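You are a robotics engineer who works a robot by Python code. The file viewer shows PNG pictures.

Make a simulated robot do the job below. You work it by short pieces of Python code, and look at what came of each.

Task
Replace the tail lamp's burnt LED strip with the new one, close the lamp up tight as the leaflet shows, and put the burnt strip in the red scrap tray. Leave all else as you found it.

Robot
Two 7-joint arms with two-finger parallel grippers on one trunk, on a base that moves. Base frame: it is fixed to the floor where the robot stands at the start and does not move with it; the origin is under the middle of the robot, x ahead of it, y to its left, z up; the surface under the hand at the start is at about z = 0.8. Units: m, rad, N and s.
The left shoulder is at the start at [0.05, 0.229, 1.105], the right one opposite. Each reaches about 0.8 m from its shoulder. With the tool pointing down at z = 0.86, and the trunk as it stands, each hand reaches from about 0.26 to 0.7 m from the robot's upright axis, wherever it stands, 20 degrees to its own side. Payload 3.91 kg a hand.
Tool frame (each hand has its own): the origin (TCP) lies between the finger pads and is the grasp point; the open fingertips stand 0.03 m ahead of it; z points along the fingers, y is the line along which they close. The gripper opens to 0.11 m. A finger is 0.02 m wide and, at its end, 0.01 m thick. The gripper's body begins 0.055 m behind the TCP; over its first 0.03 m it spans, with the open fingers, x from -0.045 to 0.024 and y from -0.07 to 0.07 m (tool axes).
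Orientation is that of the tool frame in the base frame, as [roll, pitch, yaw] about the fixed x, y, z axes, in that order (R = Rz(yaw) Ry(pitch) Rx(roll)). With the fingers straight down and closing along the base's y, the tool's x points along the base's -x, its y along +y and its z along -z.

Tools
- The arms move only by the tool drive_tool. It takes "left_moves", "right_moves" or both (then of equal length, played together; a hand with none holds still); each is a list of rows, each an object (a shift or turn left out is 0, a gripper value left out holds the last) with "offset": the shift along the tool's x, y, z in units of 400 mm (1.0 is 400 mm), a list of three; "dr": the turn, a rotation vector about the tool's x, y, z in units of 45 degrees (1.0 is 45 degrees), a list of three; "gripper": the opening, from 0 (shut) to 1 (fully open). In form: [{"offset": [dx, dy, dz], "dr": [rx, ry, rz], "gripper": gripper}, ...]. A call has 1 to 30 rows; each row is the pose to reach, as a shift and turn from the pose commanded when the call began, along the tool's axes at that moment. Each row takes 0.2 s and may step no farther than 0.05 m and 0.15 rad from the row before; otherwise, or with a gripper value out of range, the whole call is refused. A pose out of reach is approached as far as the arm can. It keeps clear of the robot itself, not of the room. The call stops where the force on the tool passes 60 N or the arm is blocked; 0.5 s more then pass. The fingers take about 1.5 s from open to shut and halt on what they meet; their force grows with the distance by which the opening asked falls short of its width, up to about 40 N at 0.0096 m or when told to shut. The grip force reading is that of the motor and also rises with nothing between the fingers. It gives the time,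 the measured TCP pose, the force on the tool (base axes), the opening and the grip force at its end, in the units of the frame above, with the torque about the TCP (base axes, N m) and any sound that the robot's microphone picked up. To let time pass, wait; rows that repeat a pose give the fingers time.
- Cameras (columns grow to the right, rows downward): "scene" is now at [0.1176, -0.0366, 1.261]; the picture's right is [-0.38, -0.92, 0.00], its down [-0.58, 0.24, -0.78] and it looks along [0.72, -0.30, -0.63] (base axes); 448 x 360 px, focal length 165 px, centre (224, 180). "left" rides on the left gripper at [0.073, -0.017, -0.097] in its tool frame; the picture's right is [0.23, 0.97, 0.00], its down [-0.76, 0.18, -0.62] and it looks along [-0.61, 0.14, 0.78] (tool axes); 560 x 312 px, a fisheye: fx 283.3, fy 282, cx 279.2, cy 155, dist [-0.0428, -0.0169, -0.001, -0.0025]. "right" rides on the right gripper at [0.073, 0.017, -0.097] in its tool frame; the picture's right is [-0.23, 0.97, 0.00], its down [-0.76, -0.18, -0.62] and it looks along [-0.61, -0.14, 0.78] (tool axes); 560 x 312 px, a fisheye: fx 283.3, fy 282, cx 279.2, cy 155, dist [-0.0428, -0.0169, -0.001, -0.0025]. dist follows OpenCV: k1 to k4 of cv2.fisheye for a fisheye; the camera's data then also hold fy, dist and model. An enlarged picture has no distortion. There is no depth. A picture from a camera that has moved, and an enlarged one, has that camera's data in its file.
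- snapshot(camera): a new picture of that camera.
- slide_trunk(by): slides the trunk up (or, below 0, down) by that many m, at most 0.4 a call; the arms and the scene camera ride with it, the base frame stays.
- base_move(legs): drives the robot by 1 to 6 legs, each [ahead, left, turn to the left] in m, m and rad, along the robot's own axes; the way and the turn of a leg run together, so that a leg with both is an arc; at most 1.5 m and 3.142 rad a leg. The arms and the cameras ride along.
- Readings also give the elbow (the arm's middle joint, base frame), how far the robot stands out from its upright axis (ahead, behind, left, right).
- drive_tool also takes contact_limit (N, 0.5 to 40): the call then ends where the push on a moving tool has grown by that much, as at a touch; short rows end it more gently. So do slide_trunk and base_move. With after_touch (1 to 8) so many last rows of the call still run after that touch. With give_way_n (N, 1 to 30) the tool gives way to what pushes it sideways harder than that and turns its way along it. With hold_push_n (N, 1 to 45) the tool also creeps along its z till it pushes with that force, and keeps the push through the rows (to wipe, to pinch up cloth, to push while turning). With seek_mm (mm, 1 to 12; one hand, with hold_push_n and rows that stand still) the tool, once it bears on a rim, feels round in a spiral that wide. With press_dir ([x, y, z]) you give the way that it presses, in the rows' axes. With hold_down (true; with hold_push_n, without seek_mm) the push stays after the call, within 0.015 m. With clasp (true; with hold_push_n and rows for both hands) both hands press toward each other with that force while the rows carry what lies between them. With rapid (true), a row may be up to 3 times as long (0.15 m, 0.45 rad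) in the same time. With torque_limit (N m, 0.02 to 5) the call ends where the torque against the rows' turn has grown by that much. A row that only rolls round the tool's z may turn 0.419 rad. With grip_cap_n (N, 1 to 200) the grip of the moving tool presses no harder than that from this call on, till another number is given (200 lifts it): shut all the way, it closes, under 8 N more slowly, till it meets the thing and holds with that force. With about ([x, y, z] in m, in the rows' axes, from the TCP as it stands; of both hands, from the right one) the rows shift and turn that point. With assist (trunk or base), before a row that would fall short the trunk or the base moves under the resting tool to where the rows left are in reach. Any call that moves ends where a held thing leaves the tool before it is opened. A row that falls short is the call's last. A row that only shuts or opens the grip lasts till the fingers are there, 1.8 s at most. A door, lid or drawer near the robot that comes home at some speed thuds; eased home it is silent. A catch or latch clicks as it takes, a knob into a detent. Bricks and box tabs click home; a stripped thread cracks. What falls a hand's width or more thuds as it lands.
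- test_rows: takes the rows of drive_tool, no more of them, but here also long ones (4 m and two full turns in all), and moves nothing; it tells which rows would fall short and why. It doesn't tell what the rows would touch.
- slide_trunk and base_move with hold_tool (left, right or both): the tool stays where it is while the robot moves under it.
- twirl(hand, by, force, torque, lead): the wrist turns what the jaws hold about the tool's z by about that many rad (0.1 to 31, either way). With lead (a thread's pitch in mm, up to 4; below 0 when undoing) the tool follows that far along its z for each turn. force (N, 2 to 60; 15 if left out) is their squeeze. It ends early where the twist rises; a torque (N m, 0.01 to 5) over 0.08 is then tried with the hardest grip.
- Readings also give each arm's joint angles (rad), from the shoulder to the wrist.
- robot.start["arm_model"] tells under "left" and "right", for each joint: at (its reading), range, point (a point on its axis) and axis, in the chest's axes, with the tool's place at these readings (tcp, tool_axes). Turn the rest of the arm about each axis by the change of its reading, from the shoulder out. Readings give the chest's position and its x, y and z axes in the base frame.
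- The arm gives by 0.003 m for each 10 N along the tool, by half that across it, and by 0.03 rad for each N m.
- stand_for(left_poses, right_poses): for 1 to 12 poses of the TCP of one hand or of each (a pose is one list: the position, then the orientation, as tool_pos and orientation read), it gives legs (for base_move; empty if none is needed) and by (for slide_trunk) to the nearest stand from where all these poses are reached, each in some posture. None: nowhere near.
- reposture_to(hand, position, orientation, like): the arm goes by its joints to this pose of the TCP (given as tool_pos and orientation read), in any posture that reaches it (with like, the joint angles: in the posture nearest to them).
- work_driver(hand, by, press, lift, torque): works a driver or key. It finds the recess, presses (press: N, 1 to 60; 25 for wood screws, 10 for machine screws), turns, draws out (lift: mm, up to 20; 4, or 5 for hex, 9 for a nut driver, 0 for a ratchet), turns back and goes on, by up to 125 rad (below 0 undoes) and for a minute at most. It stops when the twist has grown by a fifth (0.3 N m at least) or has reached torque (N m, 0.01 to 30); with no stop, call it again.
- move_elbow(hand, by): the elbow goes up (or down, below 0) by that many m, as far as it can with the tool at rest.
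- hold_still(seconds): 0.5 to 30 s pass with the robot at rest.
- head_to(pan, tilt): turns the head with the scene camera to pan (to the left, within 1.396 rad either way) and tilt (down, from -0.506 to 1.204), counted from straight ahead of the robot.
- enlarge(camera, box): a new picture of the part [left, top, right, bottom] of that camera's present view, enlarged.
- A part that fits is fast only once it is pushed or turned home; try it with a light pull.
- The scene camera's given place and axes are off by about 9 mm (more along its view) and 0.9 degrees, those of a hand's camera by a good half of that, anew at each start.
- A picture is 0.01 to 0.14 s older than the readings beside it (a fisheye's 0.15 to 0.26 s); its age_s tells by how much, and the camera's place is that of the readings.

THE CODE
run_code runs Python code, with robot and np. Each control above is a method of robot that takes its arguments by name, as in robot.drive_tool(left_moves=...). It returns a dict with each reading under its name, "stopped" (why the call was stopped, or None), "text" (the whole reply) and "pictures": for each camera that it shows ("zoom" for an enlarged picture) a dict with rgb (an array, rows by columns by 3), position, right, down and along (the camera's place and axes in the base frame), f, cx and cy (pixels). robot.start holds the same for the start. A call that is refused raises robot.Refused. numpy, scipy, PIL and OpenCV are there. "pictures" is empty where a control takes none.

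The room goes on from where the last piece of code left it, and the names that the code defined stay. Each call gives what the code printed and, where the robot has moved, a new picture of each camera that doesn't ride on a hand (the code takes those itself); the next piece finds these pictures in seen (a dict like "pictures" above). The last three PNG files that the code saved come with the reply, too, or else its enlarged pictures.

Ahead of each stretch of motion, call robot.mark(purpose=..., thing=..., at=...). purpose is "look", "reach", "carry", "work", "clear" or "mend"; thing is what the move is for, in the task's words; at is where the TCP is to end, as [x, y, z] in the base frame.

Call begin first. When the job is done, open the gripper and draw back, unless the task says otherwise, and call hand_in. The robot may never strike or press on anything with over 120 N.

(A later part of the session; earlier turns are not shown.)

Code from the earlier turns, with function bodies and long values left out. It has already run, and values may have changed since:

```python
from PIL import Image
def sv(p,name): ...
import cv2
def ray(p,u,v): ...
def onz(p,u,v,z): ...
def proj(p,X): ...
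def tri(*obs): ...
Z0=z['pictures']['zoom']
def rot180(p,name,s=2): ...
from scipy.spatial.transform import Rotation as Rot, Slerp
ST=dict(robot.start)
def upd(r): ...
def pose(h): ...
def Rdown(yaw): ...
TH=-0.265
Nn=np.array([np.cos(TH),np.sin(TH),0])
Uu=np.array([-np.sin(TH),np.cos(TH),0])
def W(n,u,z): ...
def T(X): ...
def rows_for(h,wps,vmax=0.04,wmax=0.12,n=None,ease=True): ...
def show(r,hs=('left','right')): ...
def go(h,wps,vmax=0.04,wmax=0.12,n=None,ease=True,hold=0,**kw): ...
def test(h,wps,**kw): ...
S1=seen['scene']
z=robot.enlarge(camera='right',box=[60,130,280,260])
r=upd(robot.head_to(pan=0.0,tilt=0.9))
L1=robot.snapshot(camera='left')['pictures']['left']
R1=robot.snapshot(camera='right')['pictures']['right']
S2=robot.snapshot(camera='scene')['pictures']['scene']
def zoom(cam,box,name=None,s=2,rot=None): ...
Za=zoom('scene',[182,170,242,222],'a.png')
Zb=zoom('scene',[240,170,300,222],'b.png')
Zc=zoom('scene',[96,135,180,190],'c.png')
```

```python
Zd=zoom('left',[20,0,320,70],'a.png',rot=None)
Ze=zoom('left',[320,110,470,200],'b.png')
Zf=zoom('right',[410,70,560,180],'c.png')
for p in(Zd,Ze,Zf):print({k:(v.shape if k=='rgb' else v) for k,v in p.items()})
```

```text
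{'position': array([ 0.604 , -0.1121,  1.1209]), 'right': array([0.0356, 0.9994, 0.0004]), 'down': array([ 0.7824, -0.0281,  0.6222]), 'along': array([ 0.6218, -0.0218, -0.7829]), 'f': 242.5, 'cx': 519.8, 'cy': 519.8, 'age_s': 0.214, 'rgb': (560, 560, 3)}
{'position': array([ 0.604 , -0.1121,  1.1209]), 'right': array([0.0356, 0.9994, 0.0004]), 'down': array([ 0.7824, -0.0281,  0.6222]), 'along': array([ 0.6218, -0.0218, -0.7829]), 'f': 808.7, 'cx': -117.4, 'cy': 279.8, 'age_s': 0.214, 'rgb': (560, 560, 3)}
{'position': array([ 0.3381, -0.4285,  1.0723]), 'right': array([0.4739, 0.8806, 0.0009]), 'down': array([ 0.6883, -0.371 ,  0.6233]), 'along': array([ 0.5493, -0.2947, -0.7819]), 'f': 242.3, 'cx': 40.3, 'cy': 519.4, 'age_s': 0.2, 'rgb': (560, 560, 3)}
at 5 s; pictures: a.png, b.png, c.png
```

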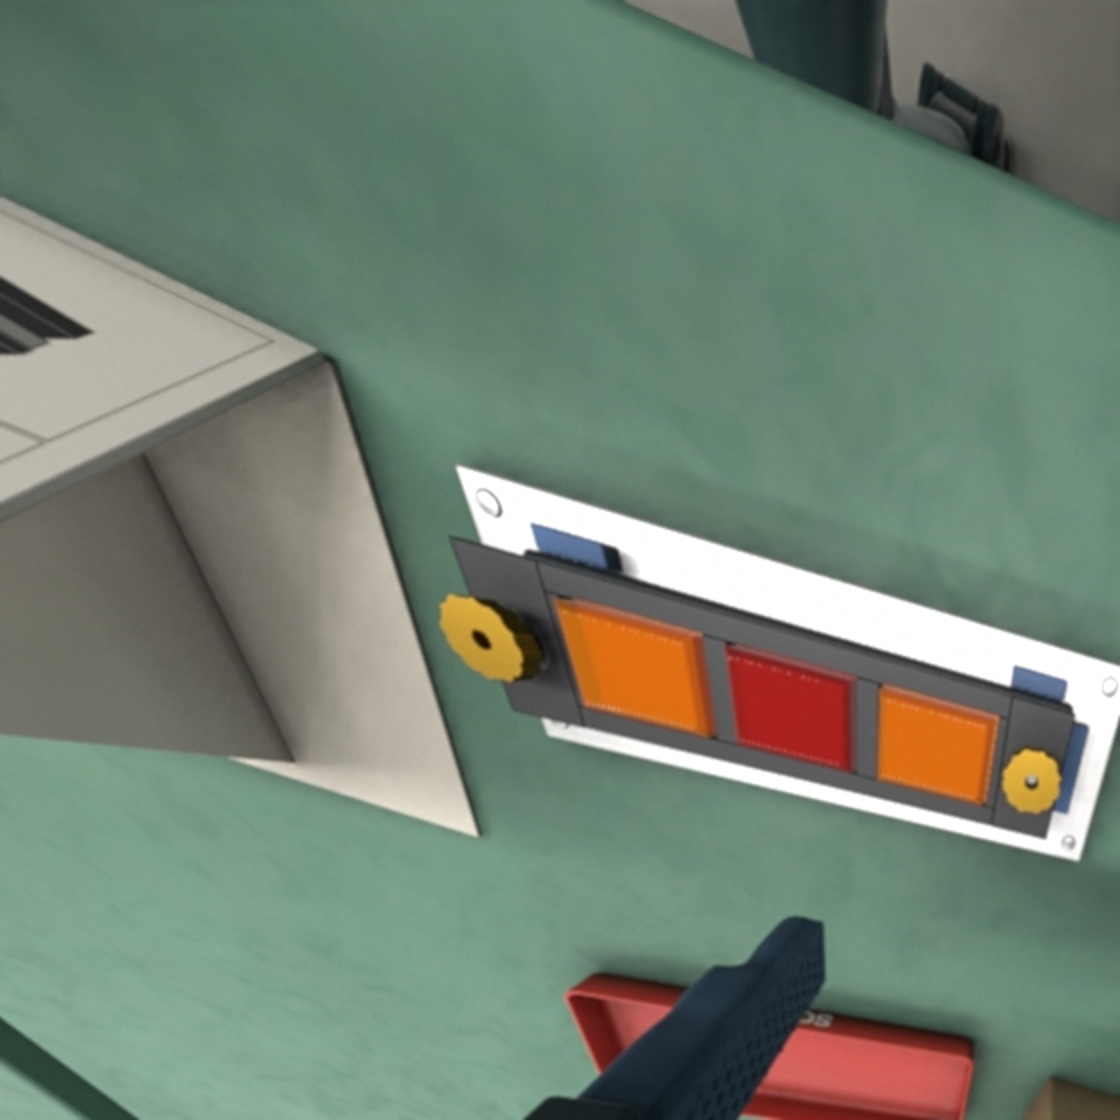

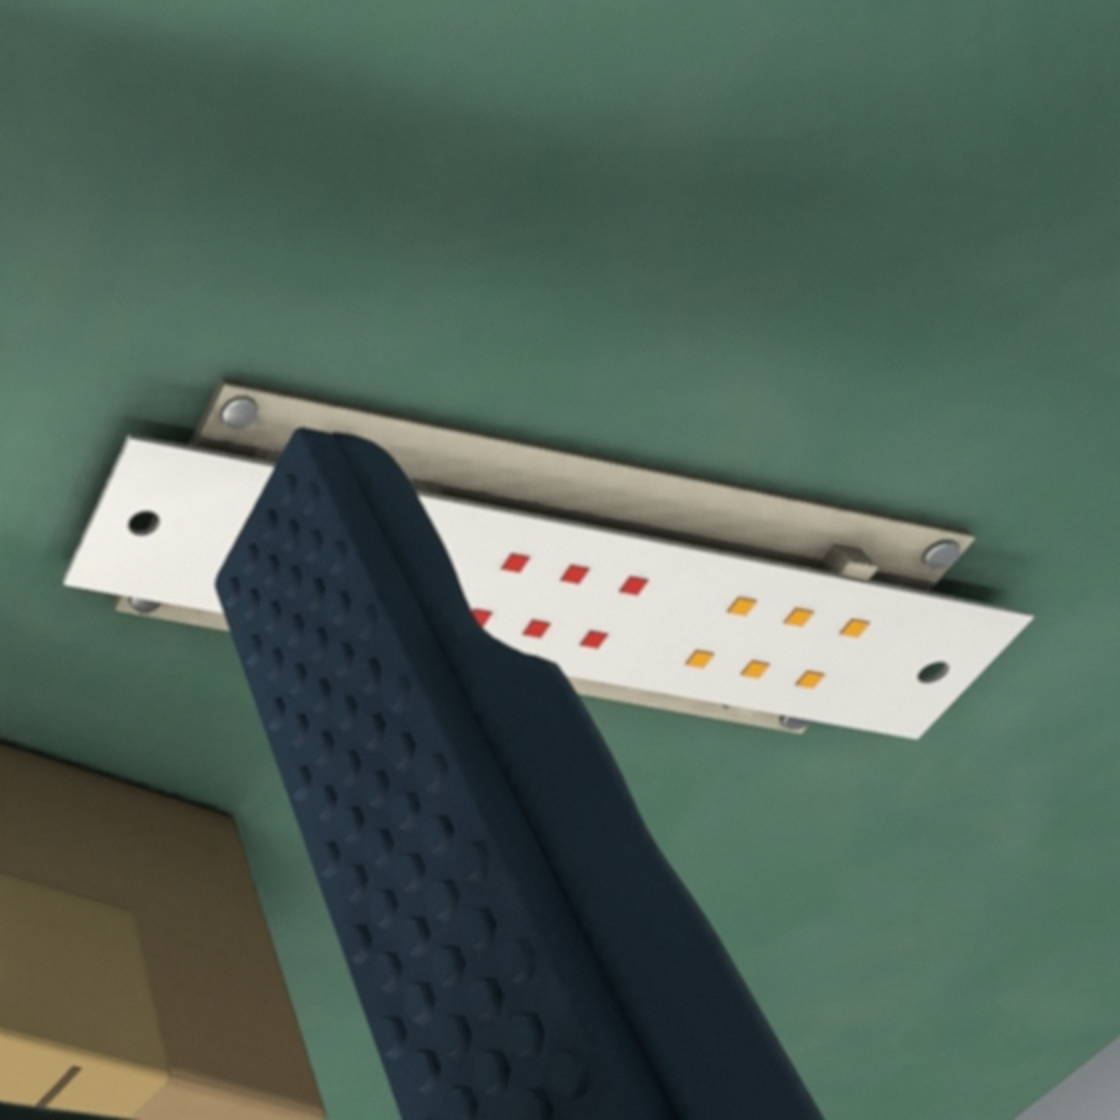

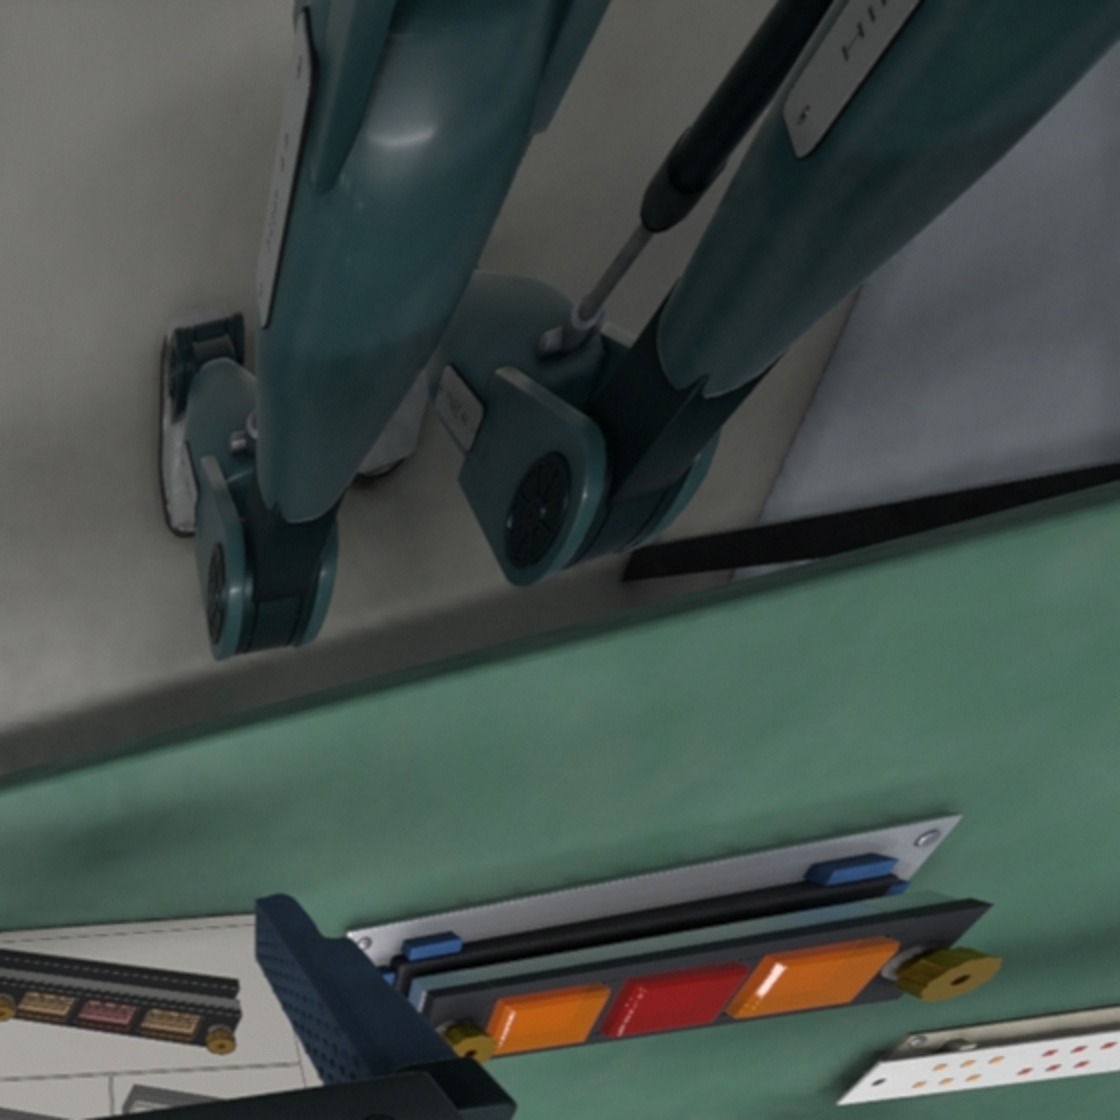

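```python
Zg=zoom('left',[120,75,200,155],'a.png')
Zh=zoom('left',[345,120,425,200],'b.png')
Zi=zoom('scene',[145,95,235,155],'c.png')
pL,rL=pose('left')
for nm,p in(('g',Zg),('h',Zh),('i',Zi)):
    for sy in(-1,1):
        print(nm,sy,[np.round(2*proj(p,pL+rL.apply([sx*0.01,sy*0.0549,0.03]))) for sx in(1,-1)])
PL1=pose('left');PR1=pose('right')
```

```text
g -1 [array([840., 222.]), array([842., 599.])]
g 1 [array([3062.,  693.]), array([2898.,  998.])]
h -1 [array([-2019.,  -429.]), array([-2017.,   -13.])]
h 1 [array([437.,  91.]), array([255., 429.])]
i -1 [array([737., 584.]), array([739., 527.])]
i 1 [array([255., 583.]), array([272., 527.])]
at 5 s; pictures: a.png, b.png, c.png
```

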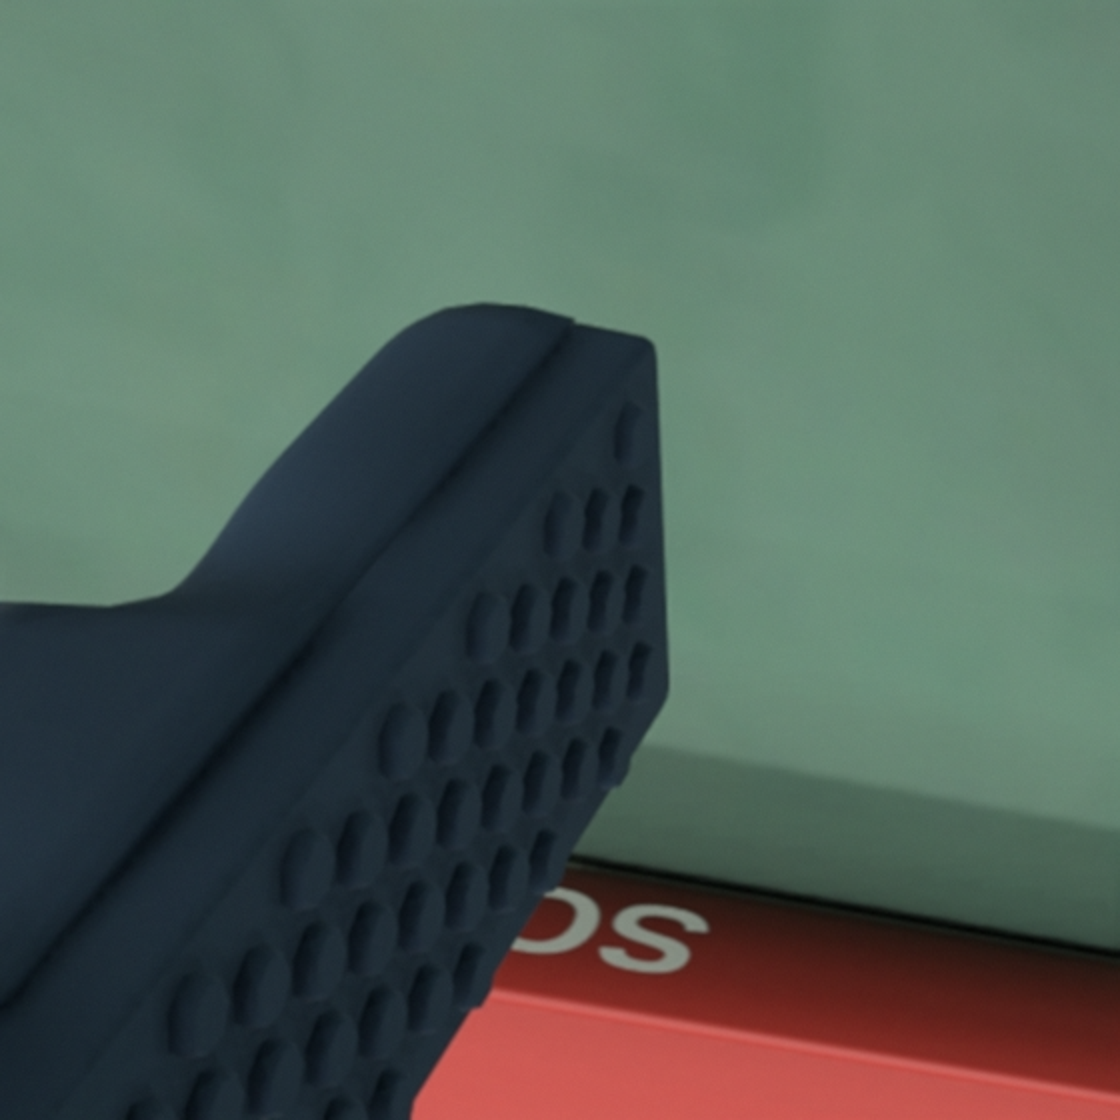

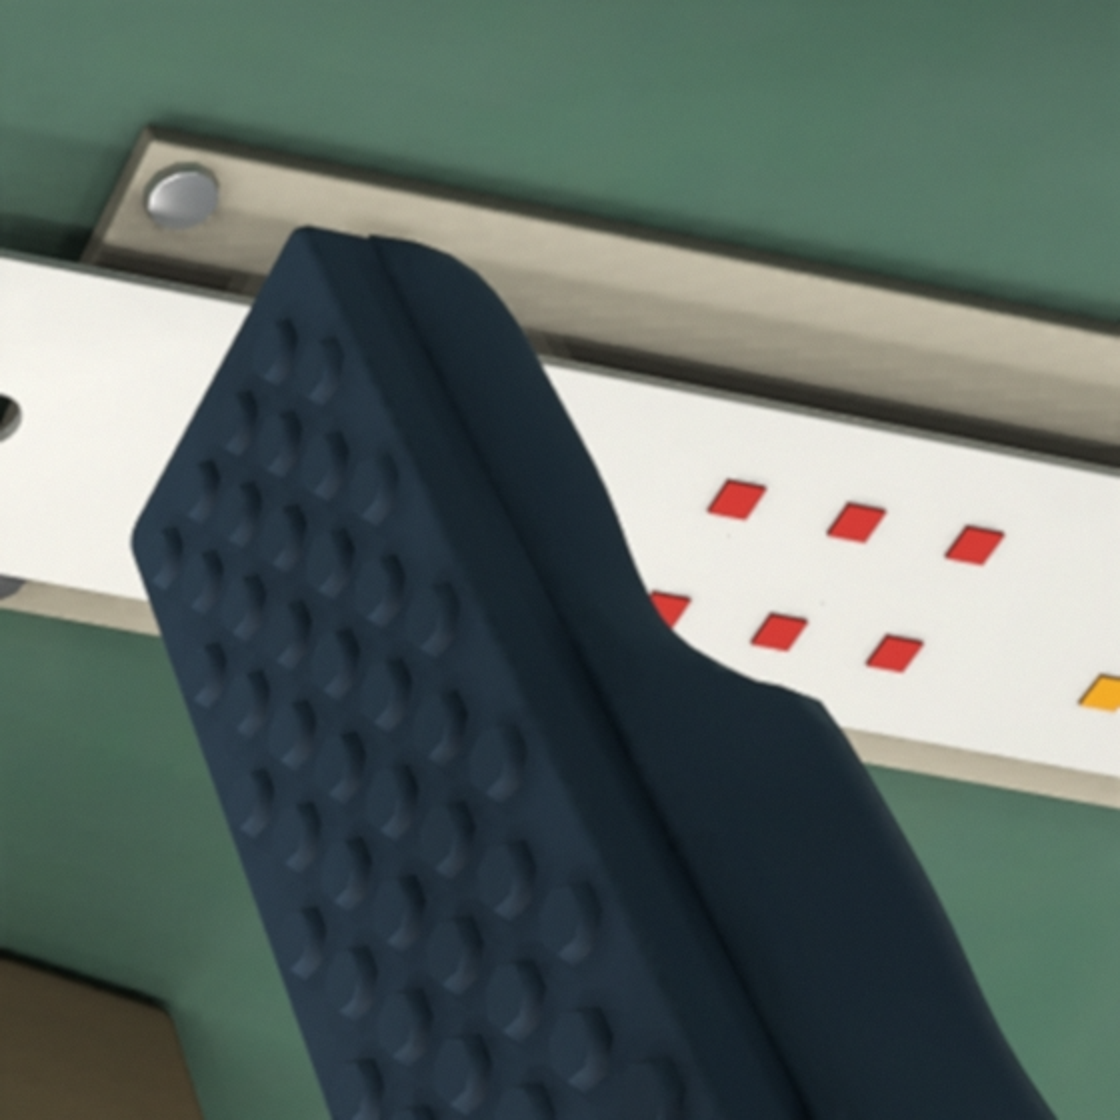

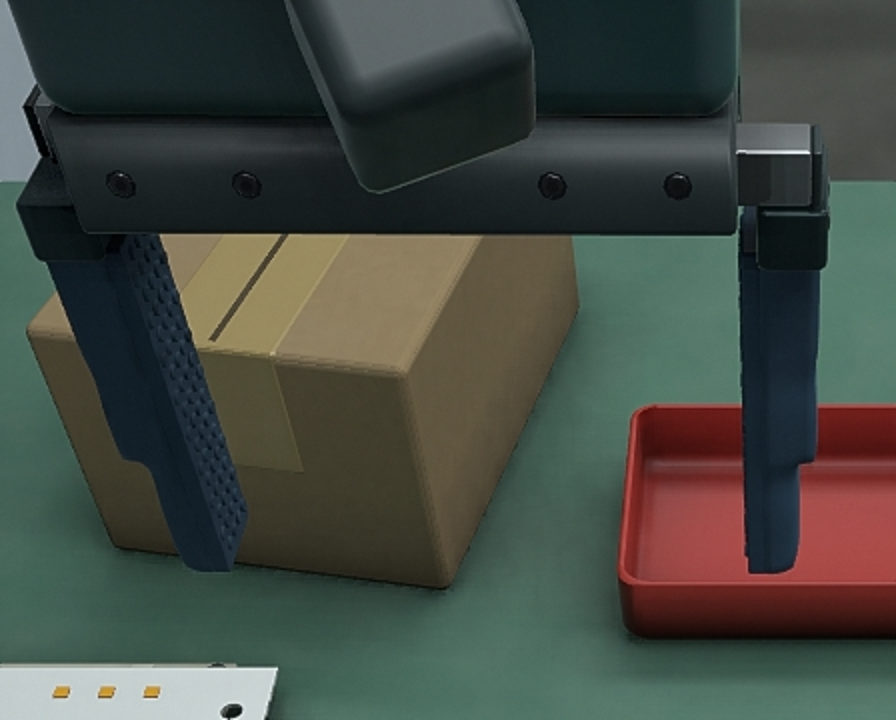

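```python
from scipy.optimize import least_squares
OBS=[]  # (cam,pic,viewid,pid,u,v,sigma_px)
def frame(p):
    M=np.array([p['right'],p['down'],p['along']],float).T
    U,_,Vt=np.linalg.svd(M);return U@Vt
def nrm(p,u,v):
    if p.get('model')=='fisheye':
        K=np.array([[p['f'],0,p['cx']],[0,p['fy'],p['cy']],[0,0,1.]])
        x,y=cv2.fisheye.undistortPoints(np.array([[[u,v]]],float),K,np.array(p['dist'],float))[0,0]
    else: x=(u-p['cx'])/p['f'];y=(v-p['cy'])/p.get('fy',p['f'])
    d=np.array([x,y,1.]);return d/np.linalg.norm(d)
def add(cam,p,view,pts,s=2,sig=0.7,flip=False,hand=None):
    H,Wd=p['rgb'].shape[:2]
    for pid,(u,v) in pts.items():
        u/=s;v/=s
        if flip:u=Wd-u;v=H-v
        OBS.append(dict(cam=cam,o=np.array(p['position'],float),M=frame(p),view=view,pid=pid,d=nrm(p,u,v),sig=max(sig/p['f'],0.0004),hand=hand))
add('scene',Za,'s2',dict(nutL=(293,243),rFL=(154,594),rBL=(197,267),bFL=(220,420),bBL=(246,184),pFL=(103,640),pBL=(161,237)))
add('scene',Zb,'s2',dict(nutR=(631,242),rFR=(741,592),bFR=(709,419),bBR=(643,183),pFR=(797,635)))
add('scene',Zc,'s2',dict(hL=(112,336),hR=(770,336),sFL=(45,385),sBL=(104,290),sFR=(796,386),sBR=(821,290),qR=(716,419),qL=(132,420),l1=(190,355),l1b=(213,316),l5=(431,355),l5b=(449,316)))
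add('scene',Z0,'s0',dict(nutL=(74,131),nutR=(367,109),rFL=(40,240),rBL=(46,170),rFR=(413,206),bFL=(56,176),bFR=(392,151)),s=1)
add('left',Zd,'l1',dict(nutR=(481,638),nutL=(1031,781),rFR=(488,502),rFL=(1109,685),rBL=(1068,842),bFR=(449,536),bBL=(1045,837),pFR=(456,465),pBL=(1079,860)))
add('left',Ze,'l1',dict(hR=(143,522),hL=(932,672),sFR=(128,437),sBR=(63,583),sFL=(1034,617),sBL=(918,739),qR=(239,411),qL=(940,553),l1=(854,628),l1b=(809,679),l5=(574,574),l5b=(536,629)))
add('right',Zf,'r1',dict(nutL=(960,980),nutR=(473,1055),rFL=(927,838),rFR=(364,943),pFL=(962,815),bFL=(993,904),hR=(879,1082),qR=(917,1042),sBR=(838,1105)))
add('left',Zg,'l1',{'tip:1:-1':(655,340),'tip:-1:-1':(669,696)},sig=2,hand=PL1)
add('left',Zh,'l1',{'tip:1:1':(298,226),'tip:-1:1':(130,540)},sig=2,hand=PL1)
add('scene',Zi,'s2',{'tip:1:1':(230,571),'tip:-1:1':(248,518),'tip:1:-1':(748,573),'so:1':(121,184),'si:1':(246,184),'si:-1':(551,186),'so:-1':(678,186)},sig=1,hand=PL1)
add('left',L1,'l1',{'so:1':(260,75),'si:1':(376,72),'si:-1':(790,118),'so:-1':(944,162)},flip=True,hand=PL1)
add('right',R1,'r1',{'so:1':(254,221),'si:1':(420,187),'si:-1':(808,148),'so:-1':(908,147),'tip:1:1':(370,464),'tip:-1:1':(369,406),'tip:1:-1':(762,383),'tip:-1:-1':(746,340)},flip=True,hand=PR1)
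CAL={c:np.zeros(6) for c in('scene','left','right')};PTS={}
LEVEL=[['nutL','nutR'],['rFL','rFR','rBL'],['bFL','bFR','bBL','bBR'],['pFL','pFR','pBL'],['hL','hR','sFL','sFR','sBL','sBR'],['qL','qR']]
def BA(verbose=True):
    global VIEW,GEO
    pids=sorted({o['pid'] for o in OBS if o['hand'] is None});views=sorted({o['view'] for o in OBS});cams=list(CAL)
    for pid in pids:
        if pid not in PTS:
            A=np.eye(3)*1e-9;b=np.zeros(3)
            for o in OBS:
                if o['pid']==pid:
                    d=o['M']@o['d'];M=np.eye(3)-np.outer(d,d);A+=M;b+=M@o['o']
            A[2,2]+=1e-4;b[2]+=0.84e-4;PTS[pid]=np.linalg.solve(A,b)
    g0=np.array([0.01,0.055,0.03,0.025,0.033,0.06,-0.065]);gs=np.array([0.0007,0.003,0.0007,0.003,0.02,0.02,0.01])
    x0=np.r_[np.concatenate([CAL[c] for c in cams]),g0,np.zeros(6*len(views)),np.concatenate([PTS[p] for p in pids])]
    iv=25;ip=iv+6*len(views)
    def res(x,detail=False):
        out=[];g=x[18:25]
        RC={c:Rot.from_rotvec(x[6*i+3:6*i+6]).as_matrix() for i,c in enumerate(cams)}
        RV={v:Rot.from_rotvec(x[iv+6*i+3:iv+6*i+6]).as_matrix() for i,v in enumerate(views)}
        for o in OBS:
            i=cams.index(o['cam']);j=views.index(o['view'])
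            c=o['o']+o['M']@x[6*i:6*i+3];M=o['M']@RC[o['cam']]
            if o['hand'] is None or o['cam']=='scene':
                c=c+x[iv+6*j:iv+6*j+3];M=RV[o['view']]@M
            if o['hand'] is None: k=pids.index(o['pid']);X=x[ip+3*k:ip+3*k+3]
            else:
                f=o['pid'].split(':')
                l=[int(f[1])*g[0],int(f[2])*g[1],g[2]] if f[0]=='tip' else [g[3],int(f[1])*(g[4] if f[0]=='si' else g[5]),g[6]]
                X=o['hand'][0]+o['hand'][1].apply(l)
            q=M.T@(X-c);q/=np.linalg.norm(q);out.append((q-o['d'])/o['sig'])
        if detail:return out
        for i,c in enumerate(cams):
            k=1 if c=='scene' else 0.6
            out.append(x[6*i:6*i+6]/(k*np.array([.006,.006,.009,.012,.012,.012])))
        out.append((g-g0)/gs)
        for j,v in enumerate(views): out.append(x[iv+6*j:iv+6*j+6]/(np.array([.0005]*3+[.001]*3)*(2.5 if v=='s0' else 1)))
        for grp in LEVEL:
            zs=np.array([x[ip+3*pids.index(p)+2] for p in grp if p in pids]);out.append((zs-zs.mean())/0.0002)
        out.append((x[ip+2::3]-0.84)/0.1)
        return np.concatenate(out)
    s=least_squares(res,x0,loss='soft_l1',f_scale=2,x_scale=0.001);x=s.x
    for i,c in enumerate(cams):CAL[c]=x[6*i:6*i+6]
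    for k,p in enumerate(pids):PTS[p]=x[ip+3*k:ip+3*k+3]
    VIEW={v:x[iv+6*j:iv+6*j+6] for j,v in enumerate(views)};GEO=x[18:25]
    print('cost',s.cost,len(OBS));print(CAL);print('geo',GEO)
    if verbose:
        print({v:np.round(a*1000,1) for v,a in VIEW.items()})
        for p in pids:print(p,T(PTS[p]))
    print('bad',[(o['view'],o['pid'],round(float(np.linalg.norm(e)),1)) for o,e in zip(OBS,res(x,True)) if np.linalg.norm(e)>2.5])
def cal(cam,p):
    M=frame(p);q=dict(p);q['position']=np.array(p['position'])+M@CAL[cam][:3];M=M@Rot.from_rotvec(CAL[cam][3:]).as_matrix()
    q['right'],q['down'],q['along']=M.T;return q
BA()
```

```text
cost 36.27558851677174 84
{'scene': array([-0.0017, -0.0056,  0.0177, -0.0101,  0.0005, -0.0032]), 'left': array([ 0.0055, -0.006 , -0.0005, -0.0035,  0.0108, -0.0014]), 'right': array([ 0.0036,  0.0011, -0.0072, -0.0074, -0.0043, -0.012 ])}
geo [ 0.0095  0.0562  0.0299  0.0236  0.0251  0.0458 -0.0652]
{'l1': array([-0. ,  0.1,  0.3,  0. , -0. , -0.2]), 'r1': array([ 0.2, -0.1,  0.1,  0.1, -0.3, -0.2]), 's0': array([-0.3,  0.1,  0.3, -0.7,  0.1,  0.7]), 's2': array([ 0.1, -0. , -0.1,  0.1,  0.1, -0.1])}
bBL [0.6782 0.0772 0.857 ]
bBR [ 0.6797 -0.1665  0.857 ]
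bFL [0.6231 0.0767 0.857 ]
bFR [ 0.6242 -0.1667  0.8569]
hL [0.8096 0.4147 0.8138]
hR [0.8106 0.1985 0.8138]
l1 [0.8014 0.3859 0.8133]
l1b [0.8192 0.3856 0.8135]
l5 [0.8018 0.3074 0.8134]
l5b [0.82   0.3077 0.8132]
nutL [0.6505 0.0632 0.8759]
nutR [ 0.6516 -0.1525  0.8759]
pBL [0.6998 0.1048 0.808 ]
pFL [0.6014 0.1041 0.808 ]
pFR [ 0.6037 -0.1948  0.808 ]
qL [0.7799 0.3995 0.8056]
qR [0.7809 0.2119 0.8056]
rBL [0.6904 0.0953 0.8097]
rFL [0.6105 0.0948 0.8097]
rFR [ 0.6122 -0.1851  0.8097]
sBL [0.8313 0.4272 0.8138]
sBR [0.8326 0.1863 0.8138]
sFL [0.7875 0.4268 0.8138]
sFR [0.7885 0.1858 0.8138]
bad [('r1', 'tip:1:-1', 4.6), ('r1', 'tip:-1:-1', 3.5)]
at 5 s; pictures: none, as the robot has not moved
```

```python
def zat(cam,X,half,name=None,rot=None,s=2):
    p=robot.snapshot(camera=cam)['pictures'][cam];u,v=proj(cal(cam,p),X);H,Wd=p['rgb'].shape[:2]
    hv=half*(0.8 if cam=='scene' else 1)
    box=[max(0,u-half),max(0,v-hv),min(Wd,u+half),min(H,v+hv)]
    return zoom(cam,box,name,s=s,rot=rot)
Zj=zat('right',W(0.651,-0.1525,0.86),30,'a.png',rot=180)
Zk=zat('scene',W(0.64,0.063,0.86),16,'b.png')
Zl=zat('left',W(0.651,-0.1525,0.86),25,'c.png',rot=180)
for p in (Zj,Zk,Zl):print(p['f'],p['cx'],p['cy'])
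```

```text
1482.4 -895.7 293.8
2281.4 542.5 -13.8
965.0 1351.7 1037.6
at 5 s; pictures: a.png, b.png, c.png
```

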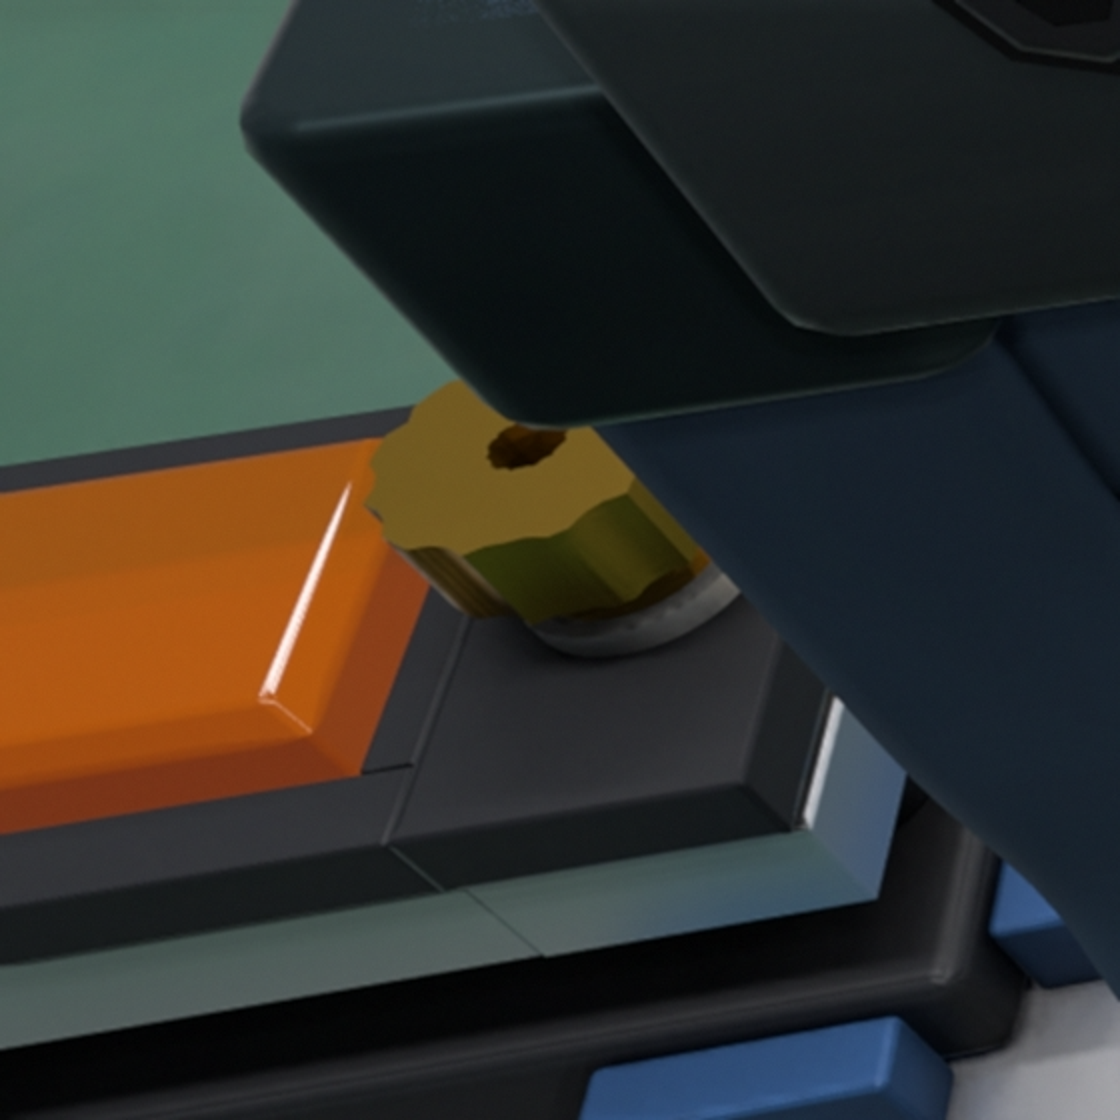

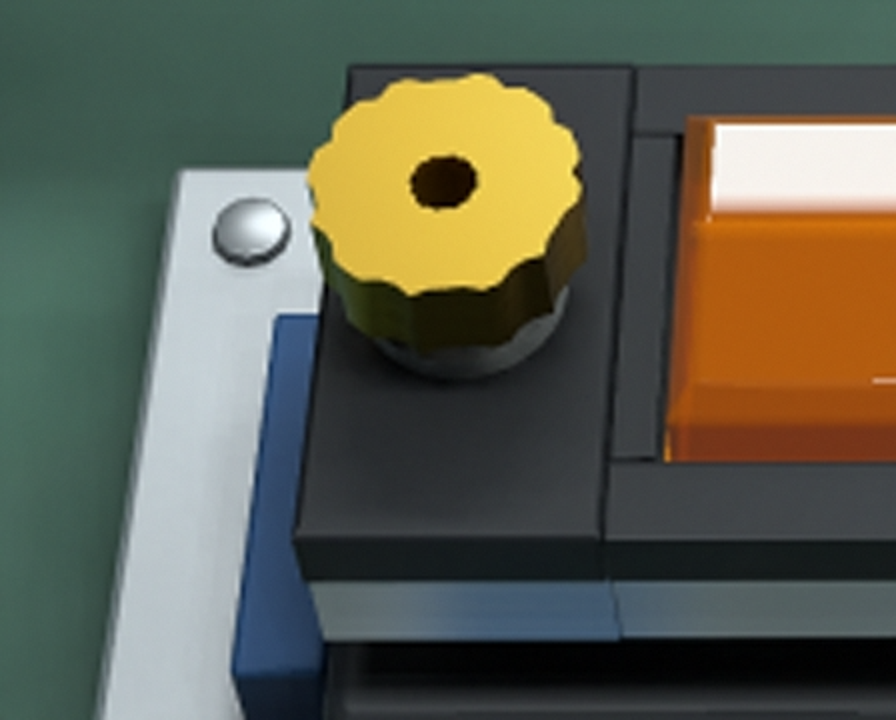

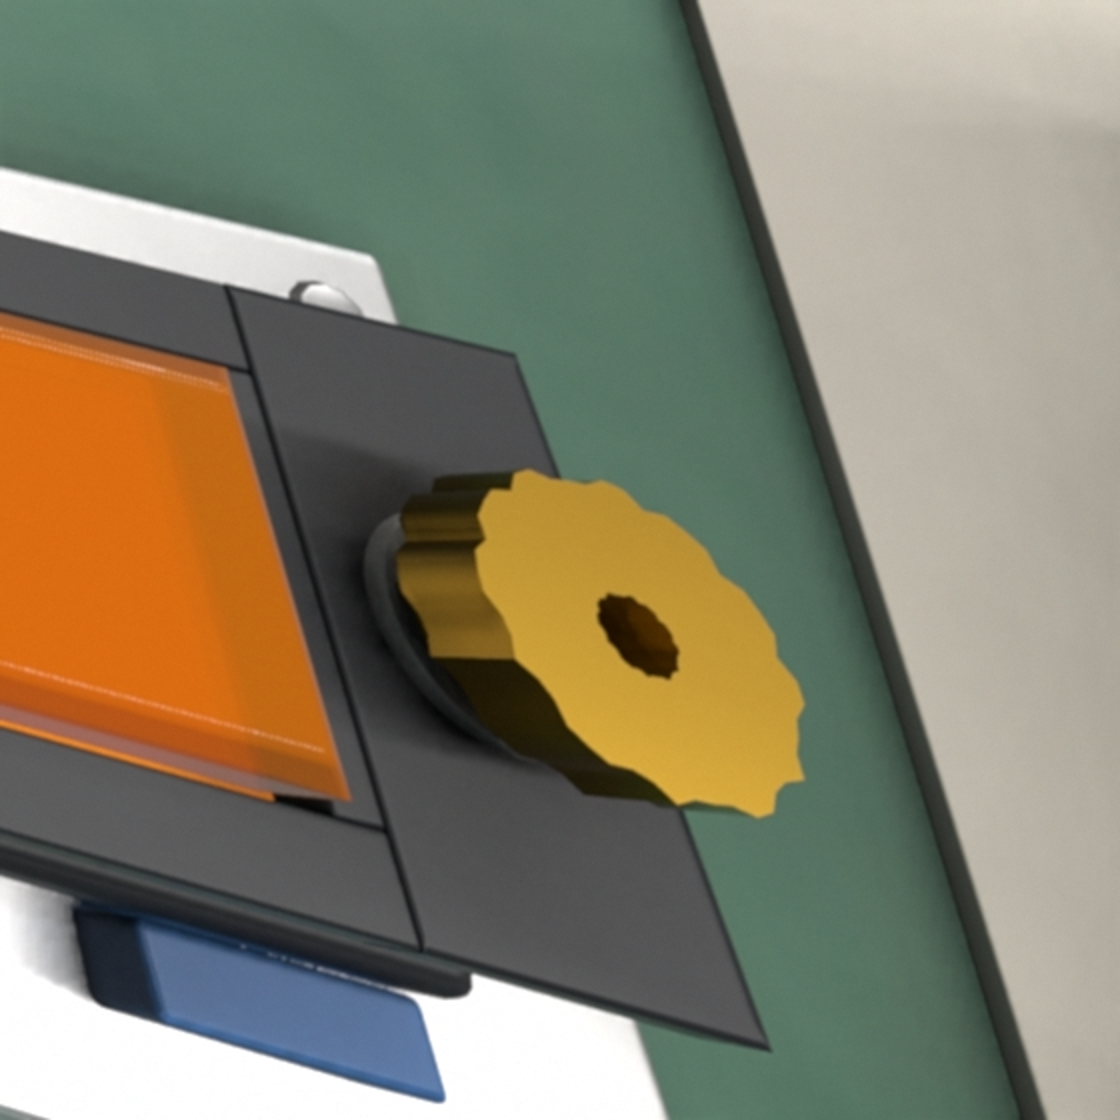

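```python
def onn(p,u,v,n):
    o,d=ray(p,u,v);return o+d*(n-o@Nn)/(d@Nn)
def onu(p,u,v,uu):
    o,d=ray(p,u,v);return o+d*(uu-o@Uu)/(d@Uu)
k=cal('scene',Zk);j=cal('right',Zj);l=cal('left',Zl)
print('nut L/R/front/back',[T(onz(k,u/2,v/2,.8759)) for u,v in((307,180),(583,185),(440,290),(450,74),(444,181))])
f=onz(k,450/2,288/2,.8759)@Nn
print('nut side bottom',T(onn(k,460/2,345/2,f)))
print('washer front bottom',T(onz(k,465/2,379/2,.857)))
print('bezel top,bot, refl bot',[T(onn(k,600/2,v/2,0.6231)) for v in(540,580,638)])
print('right cam',[T(onn(j,560-u/2,560-v/2,0.6240)) for u,v in((745,784),(792,831),(877,900),(388,843),(442,890),(545,956))])
print('lens',tri((cal('scene',Zb),503/2,343/2),(j,560-267/2,560-696/2)),T(tri((cal('scene',Zb),503/2,343/2),(j,560-267/2,560-696/2))[0]))
print('lens edge',T(onz(j,560-360/2,560-773/2,.857)),T(onz(k,668/2,460/2,.857)))
print('housing',[T(onn(cal('scene',Za),500/2,v/2,0.6231)) for v in(505,540)],T(onz(cal('scene',Za),500/2,541/2,.808)), T(onn(cal('scene',Za),300/2,657/2,0.6016)))
c=cal('left',Zd)
print('leaflet',[T(onz(c,u/2,v/2,.803)) for u,v in((330,360),(480,835))])
Sn=cal('scene',S2)
print('leaf top',T(tri((Sn,351,100),(cal('scene',S1),271,111))[0]),'bot',T(tri((Sn,310,222),(cal('scene',S1),268,192))[0]))
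print('tray',[T(onz(Sn,u,v,.803)) for u,v in((208,153),(285,153))])
```

```text
nut L/R/front/back [array([0.6505, 0.0761, 0.8759]), array([0.6501, 0.05  , 0.8759]), array([0.6381, 0.0624, 0.8759]), array([0.6631, 0.0637, 0.8759]), array([0.6505, 0.0631, 0.8759])]
nut side bottom [0.6384 0.0616 0.8662]
washer front bottom [0.6405 0.0623 0.857 ]
bezel top,bot, refl bot [array([0.6231, 0.0481, 0.8562]), array([0.6231, 0.0487, 0.8488]), array([0.6231, 0.0496, 0.8377])]
right cam [array([ 0.624 , -0.1664,  0.8559]), array([ 0.624 , -0.1664,  0.8483]), array([ 0.624 , -0.1677,  0.836 ]), array([ 0.624 , -0.1373,  0.8559]), array([ 0.624 , -0.1371,  0.8482]), array([ 0.624 , -0.1389,  0.8361])]
lens (array([ 0.5808, -0.2909,  0.8636]), [array([-0.1,  0.3]), array([-0. ,  0.6])]) [ 0.6367 -0.1286  0.8636]
lens edge [ 0.6317 -0.1335  0.857 ] [0.6314 0.0422 0.857 ]
housing [array([0.6231, 0.0251, 0.8243]), array([0.6231, 0.0257, 0.8095])] [0.6237 0.0258 0.808 ] [0.6016 0.0657 0.8001]
leaflet [array([ 0.5844, -0.2323,  0.803 ]), array([ 0.7723, -0.2575,  0.803 ])]
leaf top [ 0.7343 -0.2529  1.0648] bot [ 0.5927 -0.24    0.7934]
tray [array([0.8599, 0.0629, 0.803 ]), array([ 0.8615, -0.2257,  0.803 ])]
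at 5 s; pictures: none, as the robot has not moved
```

```python
def RD(deg): return Rdown(TH+np.radians(deg))
robot.mark(purpose='reach',thing='left thumb nut',at=list(W(0.6505,0.0632,0.897)))
r=go('left',[(W(0.6505,0.0632,0.925),RD(-60),0.04/0.11)],vmax=0.03)
print(ST['left_joint angles'],ST['chest position'])
PL2=pose('left')
Zm=zat('left',W(0.6505,0.0632,0.885),70,'a.png')
Zn=zoom('left',[0,0,330,312],'b.png')
Zo=zat('scene',W(0.6505,0.0632,0.885),30,'c.png')
```

```text
t 7.7 stopped: None
  left T [0.6491 0.0638 0.9244] rot(deg) [  0.11  -0.11 -60.19] F [0.4, 0.6, -0.2] M [-0.01, 0.01, 0.01] w 0.0407 g 0.0 elb [0.608  0.3601 1.092 ]
   ["left joints allow a turn about the tool's z of: [3.316, -2.618]"]
[1.529, 0.496, -1.484, 1.993, 1.562, -1.648, 0.447] [0.2662, -0.0698, 1.1026]
at 8 s; pictures: scene, a.png, b.png, c.png
```

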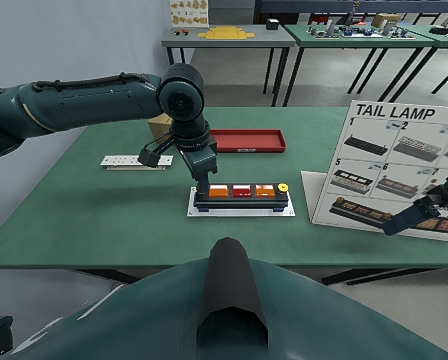

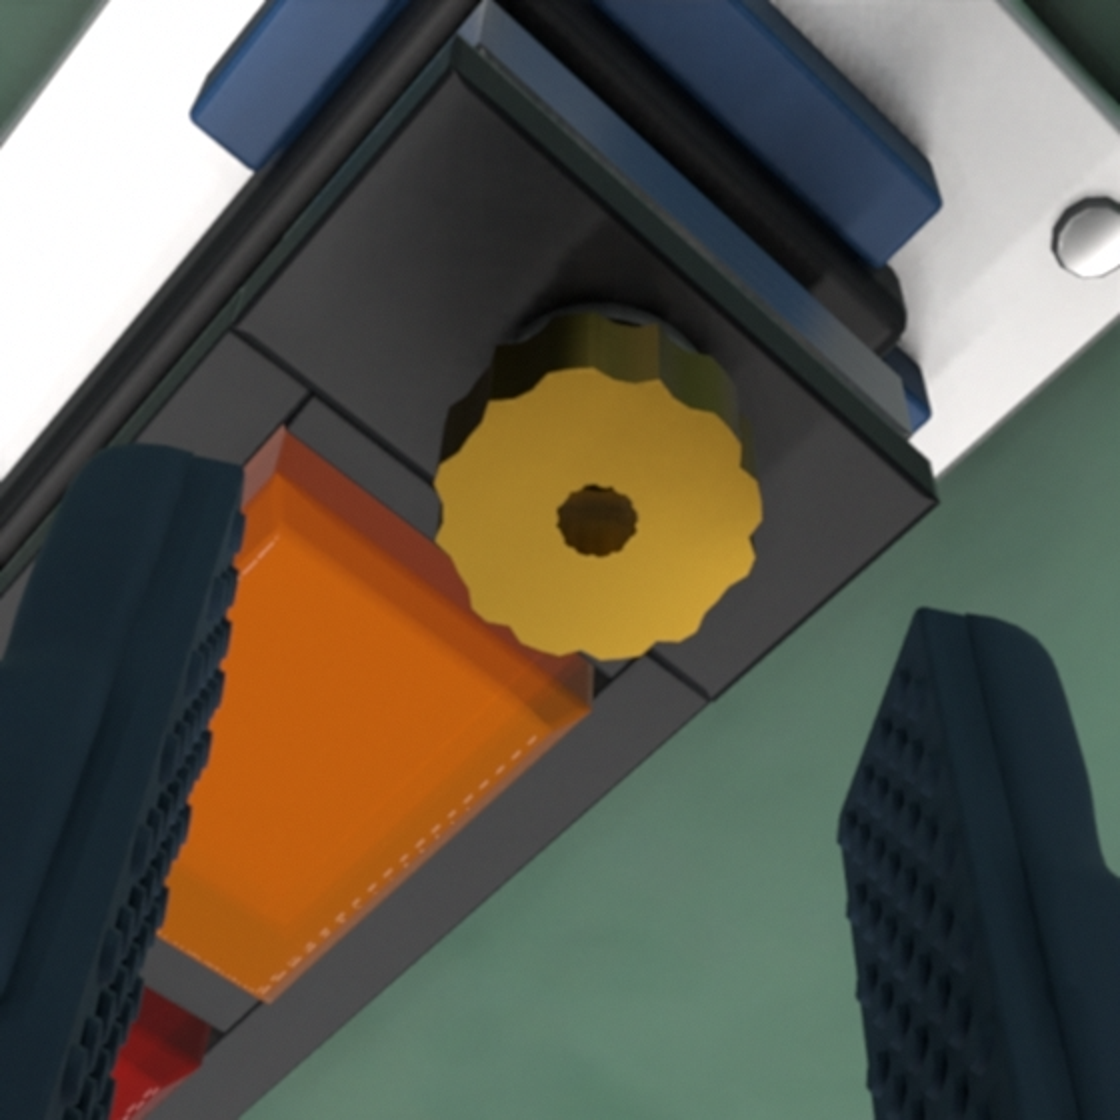

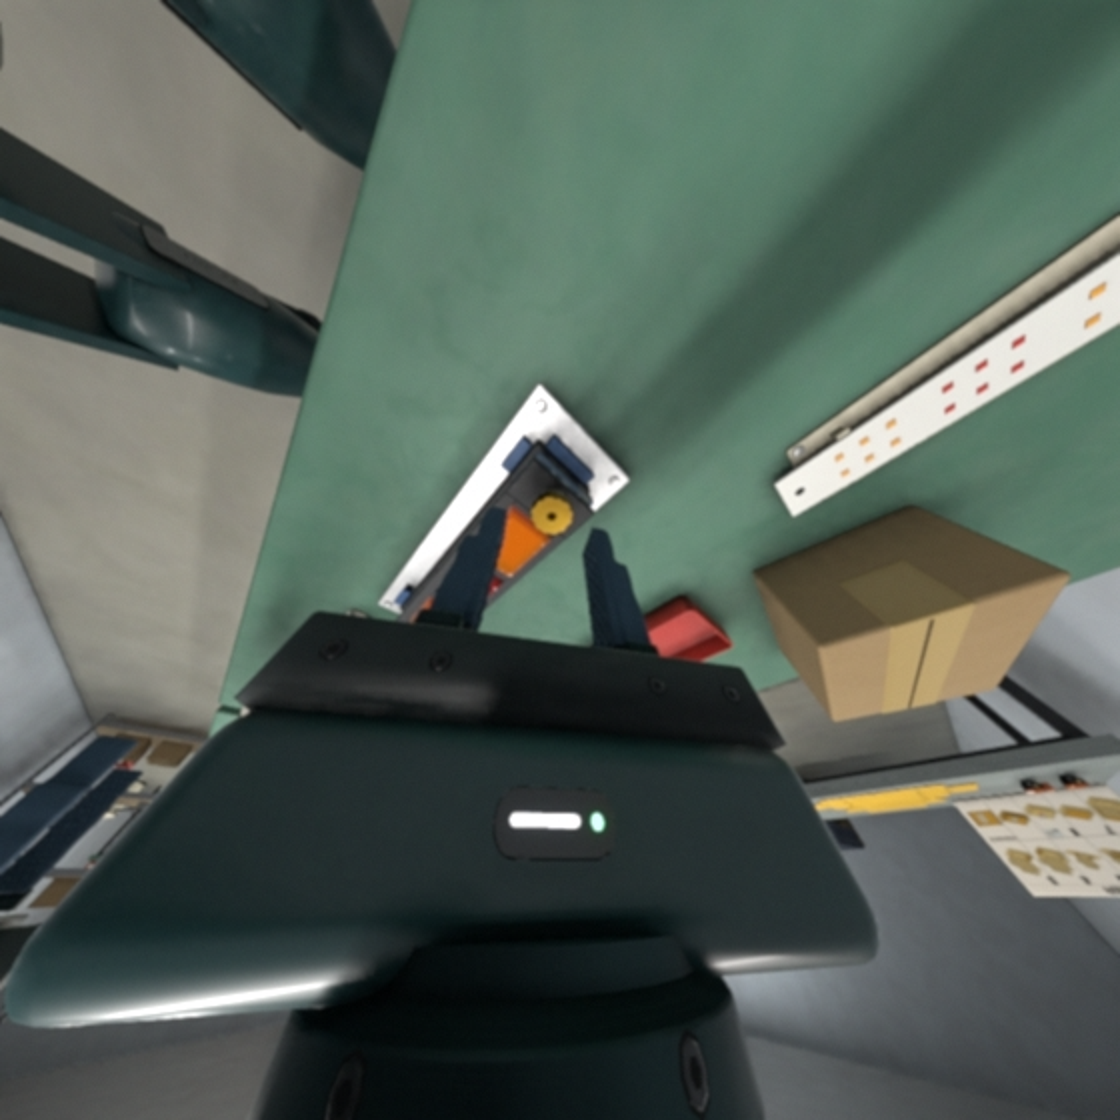

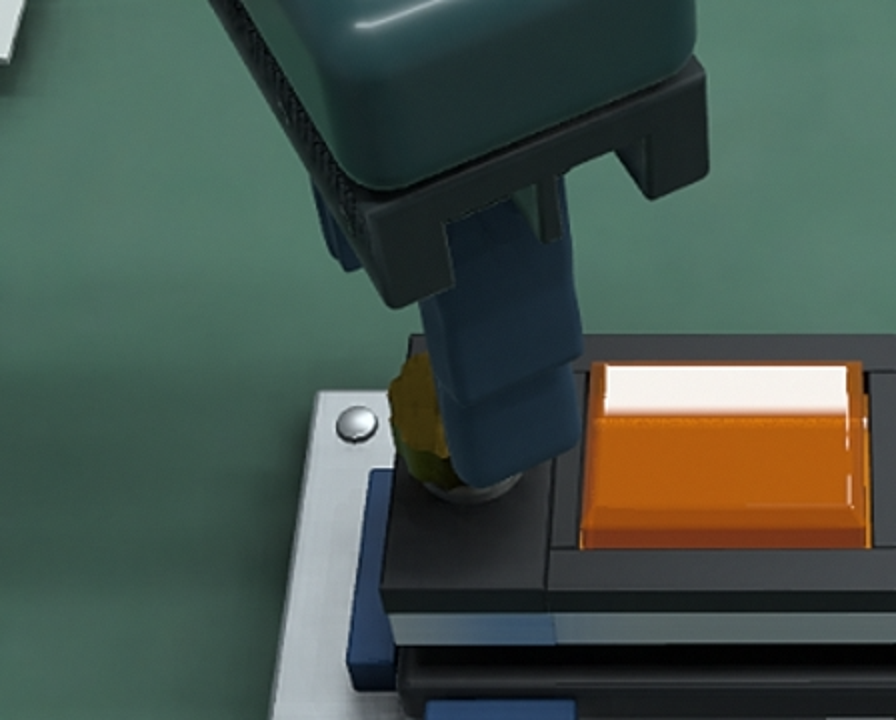

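```python
add('left',Zm,'l2',dict(nutL=(597,521),bFL=(453,68),bBL=(939,501),rBL=(1094,238)),sig=1.5)
add('left',Zn,'l2',dict(rFL=(542,405),pFL=(539,384),pBL=(630,479),hR=(799,491),sFR=(774,484),sBR=(794,517),qR=(796,452),l5=(981,365),l5b=(982,388),rFR=(391,604)),sig=0.5)
BA()
print(T(onz(cal('left',Zm),597/2,521/2,PTS['nutL'][2])))
for sy in(-1,1):print([np.round(2*proj(cal('left',Zm),PL2[0]+PL2[1].apply([sx*GEO[0],sy*(GEO[1]-0.0549+0.0407/2),GEO[2]]))) for sx in(1,-1)])
```

```text
cost 43.66707484506164 98
{'scene': array([-0.0016, -0.0057,  0.0189, -0.0104, -0.0005, -0.0028]), 'left': array([ 0.0054, -0.0062,  0.0002, -0.0045,  0.0109, -0.0012]), 'right': array([ 0.0037,  0.0009, -0.0064, -0.0077, -0.0051, -0.0119])}
geo [ 0.0094  0.0559  0.0299  0.0234  0.0251  0.0457 -0.0647]
{'l1': array([ 0.4,  0.3,  0.1,  0.1, -0.2, -0.1]), 'l2': array([-0.2, -0.4,  0.4, -0.3,  0. , -0.2]), 'r1': array([ 0.2, -0.2,  0.1,  0. , -0.3, -0.2]), 's0': array([-0.6,  0.2,  0.3, -0.7,  0.6,  0.8]), 's2': array([ 0.1, -0. , -0.1,  0.1, -0. , -0.1])}
bBL [0.6795 0.0778 0.8555]
bBR [ 0.6809 -0.1663  0.8555]
bFL [0.6242 0.0772 0.8555]
bFR [ 0.6253 -0.1665  0.8555]
hL [0.8112 0.4161 0.8124]
hR [0.8121 0.1993 0.8124]
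l1 [0.803  0.3872 0.8119]
l1b [0.8209 0.3869 0.812 ]
l5 [0.8035 0.3087 0.8117]
l5b [0.8218 0.309  0.8116]
nutL [0.6518 0.0637 0.8744]
nutR [ 0.6528 -0.1523  0.8744]
pBL [0.7009 0.1055 0.8067]
pFL [0.6024 0.1046 0.8067]
pFR [ 0.6047 -0.1944  0.8067]
qL [0.7814 0.4008 0.8042]
qR [0.7823 0.2126 0.8042]
rBL [0.6919 0.0959 0.8078]
rFL [0.6119 0.0955 0.8078]
rFR [ 0.6137 -0.185   0.8078]
sBL [0.833  0.4287 0.8124]
sBR [0.8342 0.1871 0.8124]
sFL [0.7891 0.4283 0.8124]
sFR [0.7899 0.1866 0.8123]
bad [('r1', 'tip:1:-1', 4.6), ('r1', 'tip:-1:-1', 3.6)]
[0.6518 0.0643 0.8744]
[array([275., 465.]), array([243., 695.])]
[array([891., 594.]), array([815., 804.])]
at 8 s; pictures: none, as the robot has not moved
```

```python
NL=np.array([0.6518,0.0640]);NR=np.array([0.6528,-0.1523])
r=go('left',[(W(*NL,0.8957),RD(-60),0.036/0.11)],vmax=0.012,contact_limit=6)
Zp=zat('left',W(*NL,0.872),55,'a.png');PL3=pose('left')
print(T(onz(cal('left',Zp),280,280,0.8744)))
```

```text
t 9.4 stopped: None
  left T [0.6502 0.0637 0.8954] rot(deg) [  0.19  -0.03 -60.19] F [-0.3, 0.0, -0.7] M [0.0, -0.03, 0.01] w 0.0355 g 0.0 elb [0.6038 0.3601 1.0727]
   ["left joints allow a turn about the tool's z of: [3.316, -2.618]"]
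[0.6498 0.0656 0.8744]
at 9 s; pictures: scene, a.png
```

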